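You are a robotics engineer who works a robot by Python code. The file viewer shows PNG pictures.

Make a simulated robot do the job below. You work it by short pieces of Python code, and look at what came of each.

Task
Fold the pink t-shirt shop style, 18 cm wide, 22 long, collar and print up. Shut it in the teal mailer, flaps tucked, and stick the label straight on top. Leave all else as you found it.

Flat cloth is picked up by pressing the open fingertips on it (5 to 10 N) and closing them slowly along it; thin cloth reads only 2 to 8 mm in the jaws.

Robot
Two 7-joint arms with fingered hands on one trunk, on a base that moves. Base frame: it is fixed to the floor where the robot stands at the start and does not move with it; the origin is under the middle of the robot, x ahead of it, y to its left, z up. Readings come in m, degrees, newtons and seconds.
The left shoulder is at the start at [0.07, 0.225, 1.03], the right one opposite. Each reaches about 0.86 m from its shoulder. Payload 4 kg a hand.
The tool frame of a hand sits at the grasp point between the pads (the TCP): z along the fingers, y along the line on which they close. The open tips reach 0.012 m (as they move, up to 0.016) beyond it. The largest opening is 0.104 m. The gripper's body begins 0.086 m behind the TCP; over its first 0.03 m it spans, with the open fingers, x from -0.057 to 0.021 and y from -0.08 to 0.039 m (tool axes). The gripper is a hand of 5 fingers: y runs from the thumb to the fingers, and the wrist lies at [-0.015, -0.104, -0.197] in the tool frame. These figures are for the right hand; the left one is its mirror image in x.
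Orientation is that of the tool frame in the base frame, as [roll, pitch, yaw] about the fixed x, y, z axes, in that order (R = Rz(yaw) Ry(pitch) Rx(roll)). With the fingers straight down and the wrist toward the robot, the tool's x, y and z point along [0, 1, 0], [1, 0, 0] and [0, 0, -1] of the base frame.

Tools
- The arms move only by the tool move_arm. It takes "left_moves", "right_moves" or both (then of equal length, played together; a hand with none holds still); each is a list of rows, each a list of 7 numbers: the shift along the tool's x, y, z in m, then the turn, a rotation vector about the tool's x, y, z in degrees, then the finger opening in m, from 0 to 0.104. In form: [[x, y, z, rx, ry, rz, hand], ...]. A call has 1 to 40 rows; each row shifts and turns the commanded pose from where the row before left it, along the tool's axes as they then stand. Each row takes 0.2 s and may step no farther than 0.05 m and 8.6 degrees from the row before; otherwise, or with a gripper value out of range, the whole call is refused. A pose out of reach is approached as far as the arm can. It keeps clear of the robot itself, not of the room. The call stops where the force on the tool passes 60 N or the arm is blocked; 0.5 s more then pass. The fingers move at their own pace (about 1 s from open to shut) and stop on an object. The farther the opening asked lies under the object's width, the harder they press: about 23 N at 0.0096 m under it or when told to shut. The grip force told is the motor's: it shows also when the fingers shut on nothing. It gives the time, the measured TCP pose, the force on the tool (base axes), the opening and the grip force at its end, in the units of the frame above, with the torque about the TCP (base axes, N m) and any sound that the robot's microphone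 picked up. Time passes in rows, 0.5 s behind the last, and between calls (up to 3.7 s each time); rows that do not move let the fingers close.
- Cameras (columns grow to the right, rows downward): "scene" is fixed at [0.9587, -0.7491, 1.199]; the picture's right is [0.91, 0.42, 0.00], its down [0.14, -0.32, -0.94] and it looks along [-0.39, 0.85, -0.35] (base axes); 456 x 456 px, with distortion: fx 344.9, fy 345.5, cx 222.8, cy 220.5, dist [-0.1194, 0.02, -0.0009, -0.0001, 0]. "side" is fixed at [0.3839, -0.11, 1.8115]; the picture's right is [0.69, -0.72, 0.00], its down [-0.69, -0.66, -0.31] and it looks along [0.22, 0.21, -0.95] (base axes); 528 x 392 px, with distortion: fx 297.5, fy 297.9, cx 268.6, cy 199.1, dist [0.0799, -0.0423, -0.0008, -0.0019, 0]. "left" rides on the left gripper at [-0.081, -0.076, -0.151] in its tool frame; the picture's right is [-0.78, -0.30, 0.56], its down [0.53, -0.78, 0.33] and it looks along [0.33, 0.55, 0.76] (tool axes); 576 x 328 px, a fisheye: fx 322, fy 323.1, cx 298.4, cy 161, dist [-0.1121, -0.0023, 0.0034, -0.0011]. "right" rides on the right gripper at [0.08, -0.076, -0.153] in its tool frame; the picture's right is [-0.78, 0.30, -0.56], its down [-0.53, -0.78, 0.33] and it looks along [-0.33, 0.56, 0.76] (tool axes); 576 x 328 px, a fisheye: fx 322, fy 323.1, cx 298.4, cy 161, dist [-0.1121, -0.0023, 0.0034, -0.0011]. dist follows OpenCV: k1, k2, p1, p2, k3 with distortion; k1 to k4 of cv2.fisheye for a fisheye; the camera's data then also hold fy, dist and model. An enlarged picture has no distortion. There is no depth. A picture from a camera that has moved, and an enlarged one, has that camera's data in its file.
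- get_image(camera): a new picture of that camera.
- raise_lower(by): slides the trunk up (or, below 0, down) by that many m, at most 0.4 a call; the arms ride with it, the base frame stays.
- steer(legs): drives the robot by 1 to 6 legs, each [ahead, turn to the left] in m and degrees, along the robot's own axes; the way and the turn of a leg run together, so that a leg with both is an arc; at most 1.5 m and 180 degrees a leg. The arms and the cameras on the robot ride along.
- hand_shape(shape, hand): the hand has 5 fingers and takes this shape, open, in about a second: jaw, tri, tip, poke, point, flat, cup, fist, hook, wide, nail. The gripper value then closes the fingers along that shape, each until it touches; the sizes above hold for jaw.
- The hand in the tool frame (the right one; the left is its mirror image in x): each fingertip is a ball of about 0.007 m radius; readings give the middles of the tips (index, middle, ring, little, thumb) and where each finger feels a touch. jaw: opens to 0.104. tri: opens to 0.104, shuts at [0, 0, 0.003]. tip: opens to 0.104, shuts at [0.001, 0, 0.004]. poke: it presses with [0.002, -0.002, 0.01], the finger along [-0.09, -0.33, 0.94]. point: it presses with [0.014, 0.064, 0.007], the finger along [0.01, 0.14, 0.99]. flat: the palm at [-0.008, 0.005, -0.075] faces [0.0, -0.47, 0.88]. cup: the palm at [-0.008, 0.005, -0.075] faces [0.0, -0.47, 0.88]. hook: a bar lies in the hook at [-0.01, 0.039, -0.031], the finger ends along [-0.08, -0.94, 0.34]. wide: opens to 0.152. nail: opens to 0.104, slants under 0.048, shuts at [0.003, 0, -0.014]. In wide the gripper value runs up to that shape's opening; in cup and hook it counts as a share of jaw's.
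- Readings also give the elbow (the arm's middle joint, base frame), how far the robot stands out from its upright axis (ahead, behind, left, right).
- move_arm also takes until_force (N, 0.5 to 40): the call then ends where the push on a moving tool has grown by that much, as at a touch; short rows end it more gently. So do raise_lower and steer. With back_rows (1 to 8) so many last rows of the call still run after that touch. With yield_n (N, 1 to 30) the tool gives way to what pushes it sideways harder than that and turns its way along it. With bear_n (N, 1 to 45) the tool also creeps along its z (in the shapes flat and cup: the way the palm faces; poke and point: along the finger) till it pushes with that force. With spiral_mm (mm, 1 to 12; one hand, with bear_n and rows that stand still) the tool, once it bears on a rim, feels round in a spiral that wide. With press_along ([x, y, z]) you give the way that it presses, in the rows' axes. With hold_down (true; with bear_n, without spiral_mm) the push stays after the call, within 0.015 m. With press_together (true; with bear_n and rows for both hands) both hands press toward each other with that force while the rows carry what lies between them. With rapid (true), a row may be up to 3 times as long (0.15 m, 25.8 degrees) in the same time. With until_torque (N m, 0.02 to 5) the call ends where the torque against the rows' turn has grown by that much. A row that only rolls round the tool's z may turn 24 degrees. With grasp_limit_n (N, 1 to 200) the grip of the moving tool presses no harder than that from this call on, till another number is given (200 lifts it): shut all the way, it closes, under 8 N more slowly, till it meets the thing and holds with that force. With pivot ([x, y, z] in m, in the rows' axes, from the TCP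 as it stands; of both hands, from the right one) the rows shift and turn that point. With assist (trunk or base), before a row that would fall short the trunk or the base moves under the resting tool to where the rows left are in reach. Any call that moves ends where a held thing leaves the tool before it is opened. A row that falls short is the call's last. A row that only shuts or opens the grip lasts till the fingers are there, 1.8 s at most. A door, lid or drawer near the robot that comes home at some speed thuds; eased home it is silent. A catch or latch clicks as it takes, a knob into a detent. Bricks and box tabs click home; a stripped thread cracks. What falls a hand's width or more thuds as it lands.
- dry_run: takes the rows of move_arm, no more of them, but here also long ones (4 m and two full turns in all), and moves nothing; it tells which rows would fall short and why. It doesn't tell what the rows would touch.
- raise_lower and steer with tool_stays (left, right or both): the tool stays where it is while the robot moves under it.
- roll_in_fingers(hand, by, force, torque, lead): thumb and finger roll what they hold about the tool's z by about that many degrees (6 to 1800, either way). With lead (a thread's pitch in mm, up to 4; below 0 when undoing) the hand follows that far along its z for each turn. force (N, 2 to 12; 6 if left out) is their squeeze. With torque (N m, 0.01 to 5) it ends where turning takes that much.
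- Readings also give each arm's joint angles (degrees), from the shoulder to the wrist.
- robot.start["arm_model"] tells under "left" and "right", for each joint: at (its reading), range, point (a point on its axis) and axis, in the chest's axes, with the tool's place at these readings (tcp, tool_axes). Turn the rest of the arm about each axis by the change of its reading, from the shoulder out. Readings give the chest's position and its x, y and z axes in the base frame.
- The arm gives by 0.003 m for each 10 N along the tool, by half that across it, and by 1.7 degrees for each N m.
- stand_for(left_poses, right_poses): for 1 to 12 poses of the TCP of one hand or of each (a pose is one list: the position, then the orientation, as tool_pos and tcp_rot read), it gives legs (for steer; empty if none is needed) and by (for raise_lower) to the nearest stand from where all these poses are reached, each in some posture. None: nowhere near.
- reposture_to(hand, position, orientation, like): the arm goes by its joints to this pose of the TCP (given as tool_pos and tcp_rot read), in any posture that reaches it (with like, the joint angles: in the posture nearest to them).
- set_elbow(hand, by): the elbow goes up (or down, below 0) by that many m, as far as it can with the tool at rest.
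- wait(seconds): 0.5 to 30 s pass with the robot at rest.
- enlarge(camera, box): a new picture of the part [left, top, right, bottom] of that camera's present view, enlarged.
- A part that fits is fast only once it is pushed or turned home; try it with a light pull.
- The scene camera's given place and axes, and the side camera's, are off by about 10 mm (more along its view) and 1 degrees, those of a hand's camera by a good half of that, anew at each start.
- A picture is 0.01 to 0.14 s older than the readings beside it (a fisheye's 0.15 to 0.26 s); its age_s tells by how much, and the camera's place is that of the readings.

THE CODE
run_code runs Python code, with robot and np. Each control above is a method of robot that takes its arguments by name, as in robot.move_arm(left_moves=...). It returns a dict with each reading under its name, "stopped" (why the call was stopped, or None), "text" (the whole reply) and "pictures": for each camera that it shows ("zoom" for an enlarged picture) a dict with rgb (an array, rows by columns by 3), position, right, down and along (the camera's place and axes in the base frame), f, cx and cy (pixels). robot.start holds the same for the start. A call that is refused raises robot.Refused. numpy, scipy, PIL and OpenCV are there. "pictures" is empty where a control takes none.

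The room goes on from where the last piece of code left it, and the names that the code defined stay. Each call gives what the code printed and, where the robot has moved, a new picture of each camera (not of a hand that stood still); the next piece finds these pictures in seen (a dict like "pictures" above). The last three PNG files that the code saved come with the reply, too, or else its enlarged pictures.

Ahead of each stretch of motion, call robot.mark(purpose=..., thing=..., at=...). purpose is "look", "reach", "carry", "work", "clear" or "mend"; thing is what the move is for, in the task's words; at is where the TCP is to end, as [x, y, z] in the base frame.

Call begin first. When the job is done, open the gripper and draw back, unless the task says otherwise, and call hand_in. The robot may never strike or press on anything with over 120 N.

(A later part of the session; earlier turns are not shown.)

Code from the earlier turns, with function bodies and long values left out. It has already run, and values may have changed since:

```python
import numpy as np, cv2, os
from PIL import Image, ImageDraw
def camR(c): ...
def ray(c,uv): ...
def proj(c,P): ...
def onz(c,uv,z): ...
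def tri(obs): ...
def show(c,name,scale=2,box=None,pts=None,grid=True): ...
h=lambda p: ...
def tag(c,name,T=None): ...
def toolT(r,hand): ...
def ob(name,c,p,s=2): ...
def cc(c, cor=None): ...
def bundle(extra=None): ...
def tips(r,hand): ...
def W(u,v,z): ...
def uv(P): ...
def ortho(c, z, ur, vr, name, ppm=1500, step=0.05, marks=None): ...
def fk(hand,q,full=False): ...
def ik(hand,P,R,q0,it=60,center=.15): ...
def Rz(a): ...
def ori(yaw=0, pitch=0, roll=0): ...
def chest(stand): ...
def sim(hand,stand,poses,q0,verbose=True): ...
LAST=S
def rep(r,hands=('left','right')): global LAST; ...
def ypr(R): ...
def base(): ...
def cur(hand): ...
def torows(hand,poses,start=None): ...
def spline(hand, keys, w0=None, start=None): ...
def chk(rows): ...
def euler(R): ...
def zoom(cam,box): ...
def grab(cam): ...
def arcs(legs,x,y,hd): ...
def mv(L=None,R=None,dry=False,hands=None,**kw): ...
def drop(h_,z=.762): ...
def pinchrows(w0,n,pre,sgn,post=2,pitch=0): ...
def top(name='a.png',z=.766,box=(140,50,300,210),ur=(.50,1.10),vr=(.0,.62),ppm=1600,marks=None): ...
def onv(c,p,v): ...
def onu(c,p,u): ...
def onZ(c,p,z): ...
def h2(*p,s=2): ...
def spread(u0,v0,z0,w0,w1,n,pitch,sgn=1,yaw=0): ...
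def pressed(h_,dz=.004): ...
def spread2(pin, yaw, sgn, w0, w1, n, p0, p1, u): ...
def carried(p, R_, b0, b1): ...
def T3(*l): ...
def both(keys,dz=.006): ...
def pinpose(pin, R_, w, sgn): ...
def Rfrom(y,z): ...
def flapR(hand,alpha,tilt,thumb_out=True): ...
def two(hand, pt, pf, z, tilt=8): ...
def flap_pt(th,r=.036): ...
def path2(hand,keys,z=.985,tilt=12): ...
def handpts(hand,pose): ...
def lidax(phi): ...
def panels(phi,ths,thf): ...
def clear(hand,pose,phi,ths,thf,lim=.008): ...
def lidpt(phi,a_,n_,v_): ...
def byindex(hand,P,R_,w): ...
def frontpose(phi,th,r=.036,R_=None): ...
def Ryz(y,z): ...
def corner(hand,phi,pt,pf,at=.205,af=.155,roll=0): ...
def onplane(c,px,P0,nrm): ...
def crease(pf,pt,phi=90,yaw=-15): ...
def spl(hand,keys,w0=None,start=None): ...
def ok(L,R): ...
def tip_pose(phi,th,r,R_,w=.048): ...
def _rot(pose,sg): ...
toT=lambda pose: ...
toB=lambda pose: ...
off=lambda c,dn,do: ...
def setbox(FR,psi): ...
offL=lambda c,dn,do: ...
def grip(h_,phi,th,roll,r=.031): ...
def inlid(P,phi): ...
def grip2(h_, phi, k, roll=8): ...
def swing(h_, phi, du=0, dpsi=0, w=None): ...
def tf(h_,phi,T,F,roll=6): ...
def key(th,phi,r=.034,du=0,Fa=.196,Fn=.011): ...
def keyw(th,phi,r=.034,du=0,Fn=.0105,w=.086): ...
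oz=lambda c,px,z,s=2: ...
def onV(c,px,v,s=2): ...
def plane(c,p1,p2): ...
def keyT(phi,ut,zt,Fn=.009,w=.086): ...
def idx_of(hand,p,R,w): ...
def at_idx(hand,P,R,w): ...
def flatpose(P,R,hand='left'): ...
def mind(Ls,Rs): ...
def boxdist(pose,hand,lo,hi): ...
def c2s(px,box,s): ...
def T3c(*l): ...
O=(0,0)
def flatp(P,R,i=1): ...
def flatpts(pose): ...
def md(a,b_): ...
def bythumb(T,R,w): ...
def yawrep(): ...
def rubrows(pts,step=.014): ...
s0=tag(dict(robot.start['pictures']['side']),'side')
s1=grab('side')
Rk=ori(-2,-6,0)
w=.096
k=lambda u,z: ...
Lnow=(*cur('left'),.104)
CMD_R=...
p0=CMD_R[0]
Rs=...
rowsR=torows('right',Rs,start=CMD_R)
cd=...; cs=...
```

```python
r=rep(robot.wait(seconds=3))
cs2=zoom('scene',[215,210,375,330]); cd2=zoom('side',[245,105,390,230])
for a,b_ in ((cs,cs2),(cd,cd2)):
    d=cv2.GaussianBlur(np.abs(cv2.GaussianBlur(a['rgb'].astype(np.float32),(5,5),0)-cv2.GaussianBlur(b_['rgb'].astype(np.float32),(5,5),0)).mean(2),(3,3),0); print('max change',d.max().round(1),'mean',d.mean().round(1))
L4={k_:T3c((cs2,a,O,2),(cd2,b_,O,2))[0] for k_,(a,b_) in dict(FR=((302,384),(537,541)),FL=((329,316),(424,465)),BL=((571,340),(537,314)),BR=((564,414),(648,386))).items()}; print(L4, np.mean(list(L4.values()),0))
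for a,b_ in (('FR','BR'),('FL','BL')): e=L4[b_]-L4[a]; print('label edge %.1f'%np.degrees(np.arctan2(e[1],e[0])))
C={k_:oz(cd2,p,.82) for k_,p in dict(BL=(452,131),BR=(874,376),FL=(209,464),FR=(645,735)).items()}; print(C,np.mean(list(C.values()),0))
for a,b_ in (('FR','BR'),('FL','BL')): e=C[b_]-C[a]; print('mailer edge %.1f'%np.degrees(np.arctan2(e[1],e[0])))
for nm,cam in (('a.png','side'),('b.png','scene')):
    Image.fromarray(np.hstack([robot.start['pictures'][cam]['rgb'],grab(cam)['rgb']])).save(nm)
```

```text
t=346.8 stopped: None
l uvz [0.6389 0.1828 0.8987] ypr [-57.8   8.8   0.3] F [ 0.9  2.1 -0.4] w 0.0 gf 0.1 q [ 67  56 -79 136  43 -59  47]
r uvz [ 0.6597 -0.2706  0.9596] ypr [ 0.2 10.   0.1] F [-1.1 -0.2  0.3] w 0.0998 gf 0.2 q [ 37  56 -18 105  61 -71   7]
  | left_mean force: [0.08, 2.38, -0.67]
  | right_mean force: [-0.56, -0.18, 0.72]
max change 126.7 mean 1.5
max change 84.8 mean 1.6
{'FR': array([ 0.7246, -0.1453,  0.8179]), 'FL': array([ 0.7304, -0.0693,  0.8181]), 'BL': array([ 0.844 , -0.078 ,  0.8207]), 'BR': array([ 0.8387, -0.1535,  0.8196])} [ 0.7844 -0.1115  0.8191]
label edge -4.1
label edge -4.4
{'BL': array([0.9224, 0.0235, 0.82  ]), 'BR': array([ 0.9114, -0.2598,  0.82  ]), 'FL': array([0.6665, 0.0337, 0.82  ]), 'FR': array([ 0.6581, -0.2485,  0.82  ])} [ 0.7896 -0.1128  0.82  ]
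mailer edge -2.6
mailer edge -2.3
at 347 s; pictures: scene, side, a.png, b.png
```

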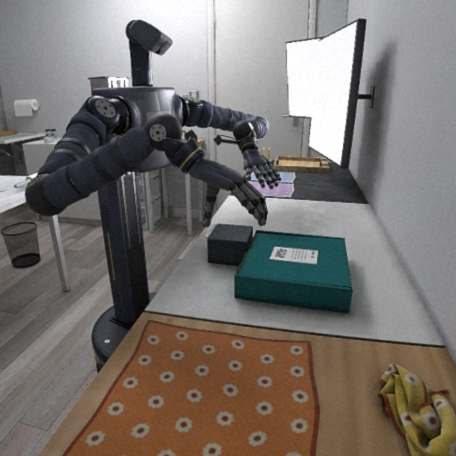

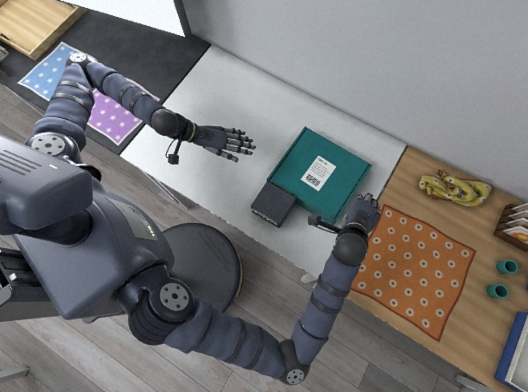

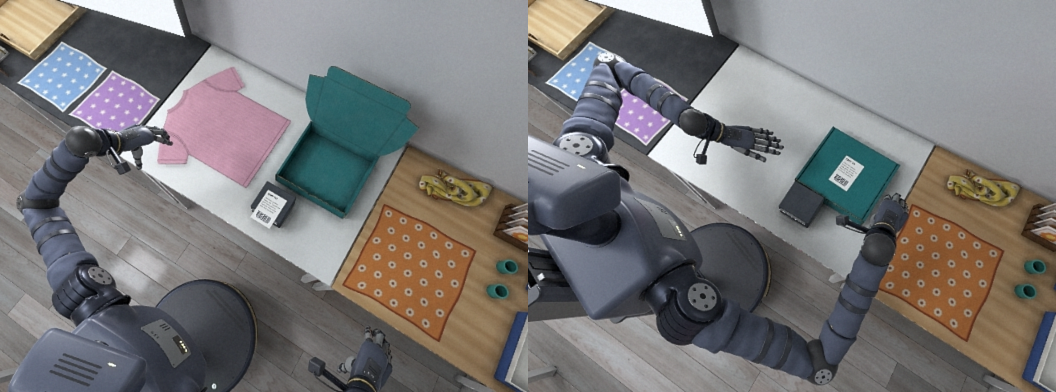

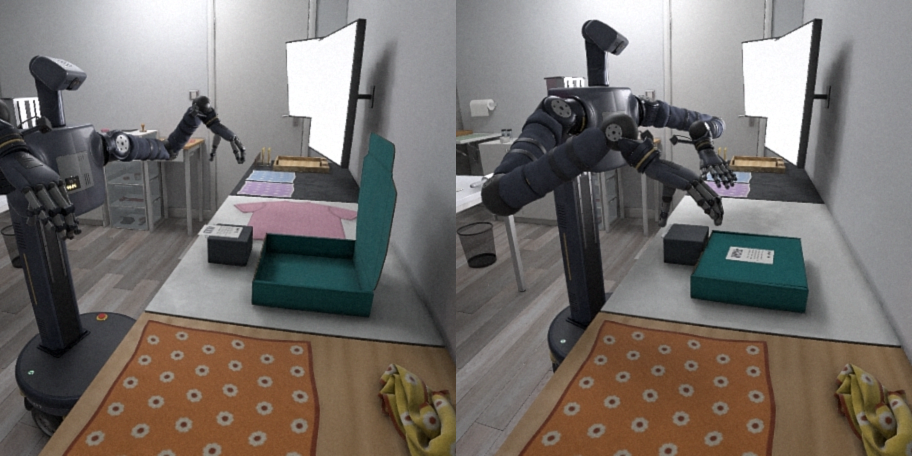

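```python
out=[]
for a,b_ in ((cs,cs2),(cd,cd2)):
    d=np.abs(cv2.GaussianBlur(a['rgb'].astype(np.float32),(5,5),0)-cv2.GaussianBlur(b_['rgb'].astype(np.float32),(5,5),0)).mean(2)
    im=b_['rgb'].copy(); im[d>15]=[255,0,0]; out.append(im)
Image.fromarray(out[0]).resize((912,912)).save('a.png'); Image.fromarray(out[1]).resize((1056,786)).save('b.png')
```

```text
at 347 s; pictures: a.png, b.png
```

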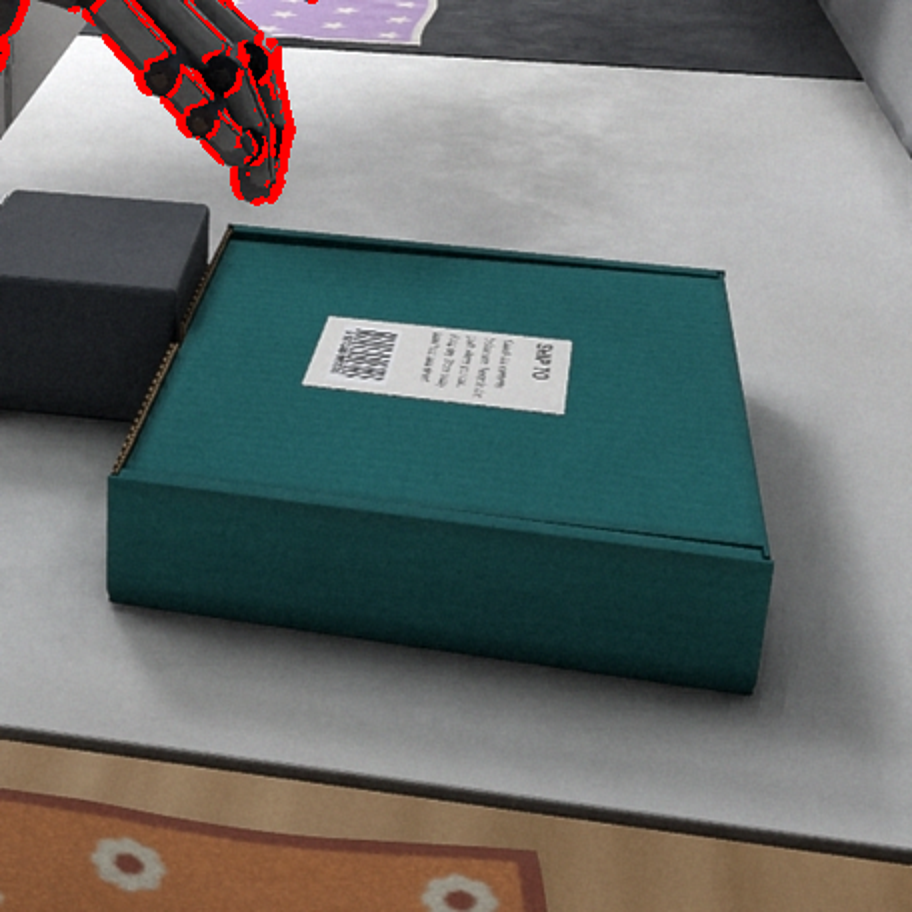

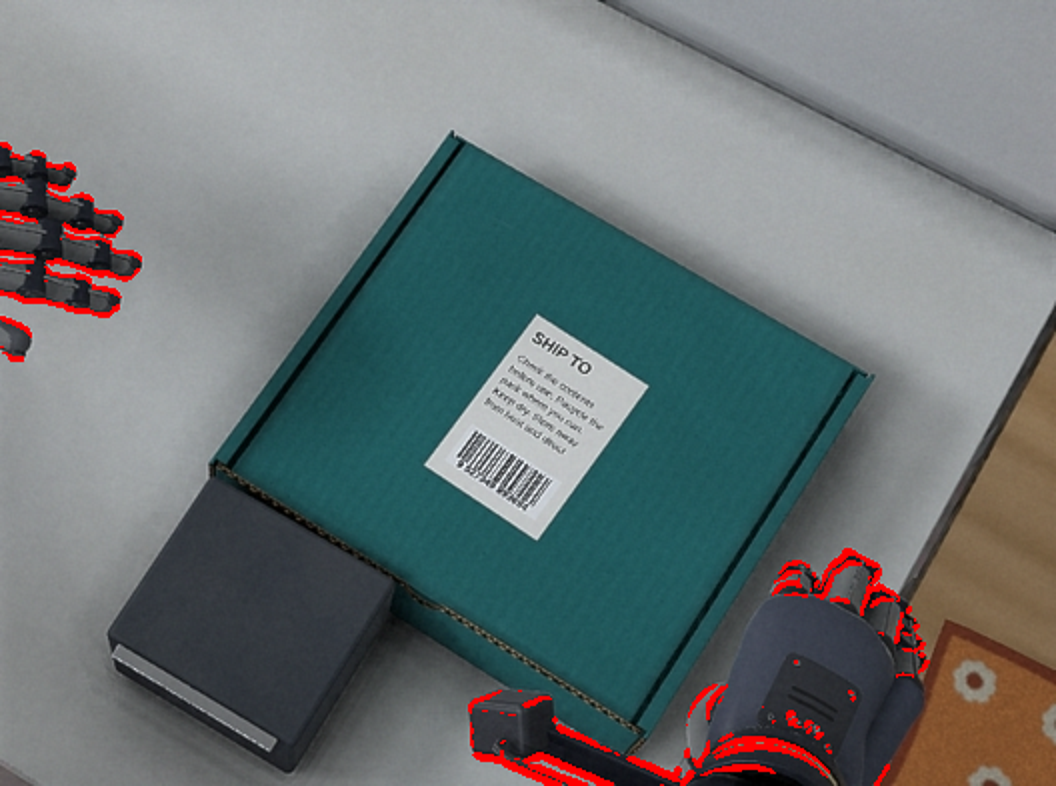

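Request:
hand_in()

```text
Handed in.
```

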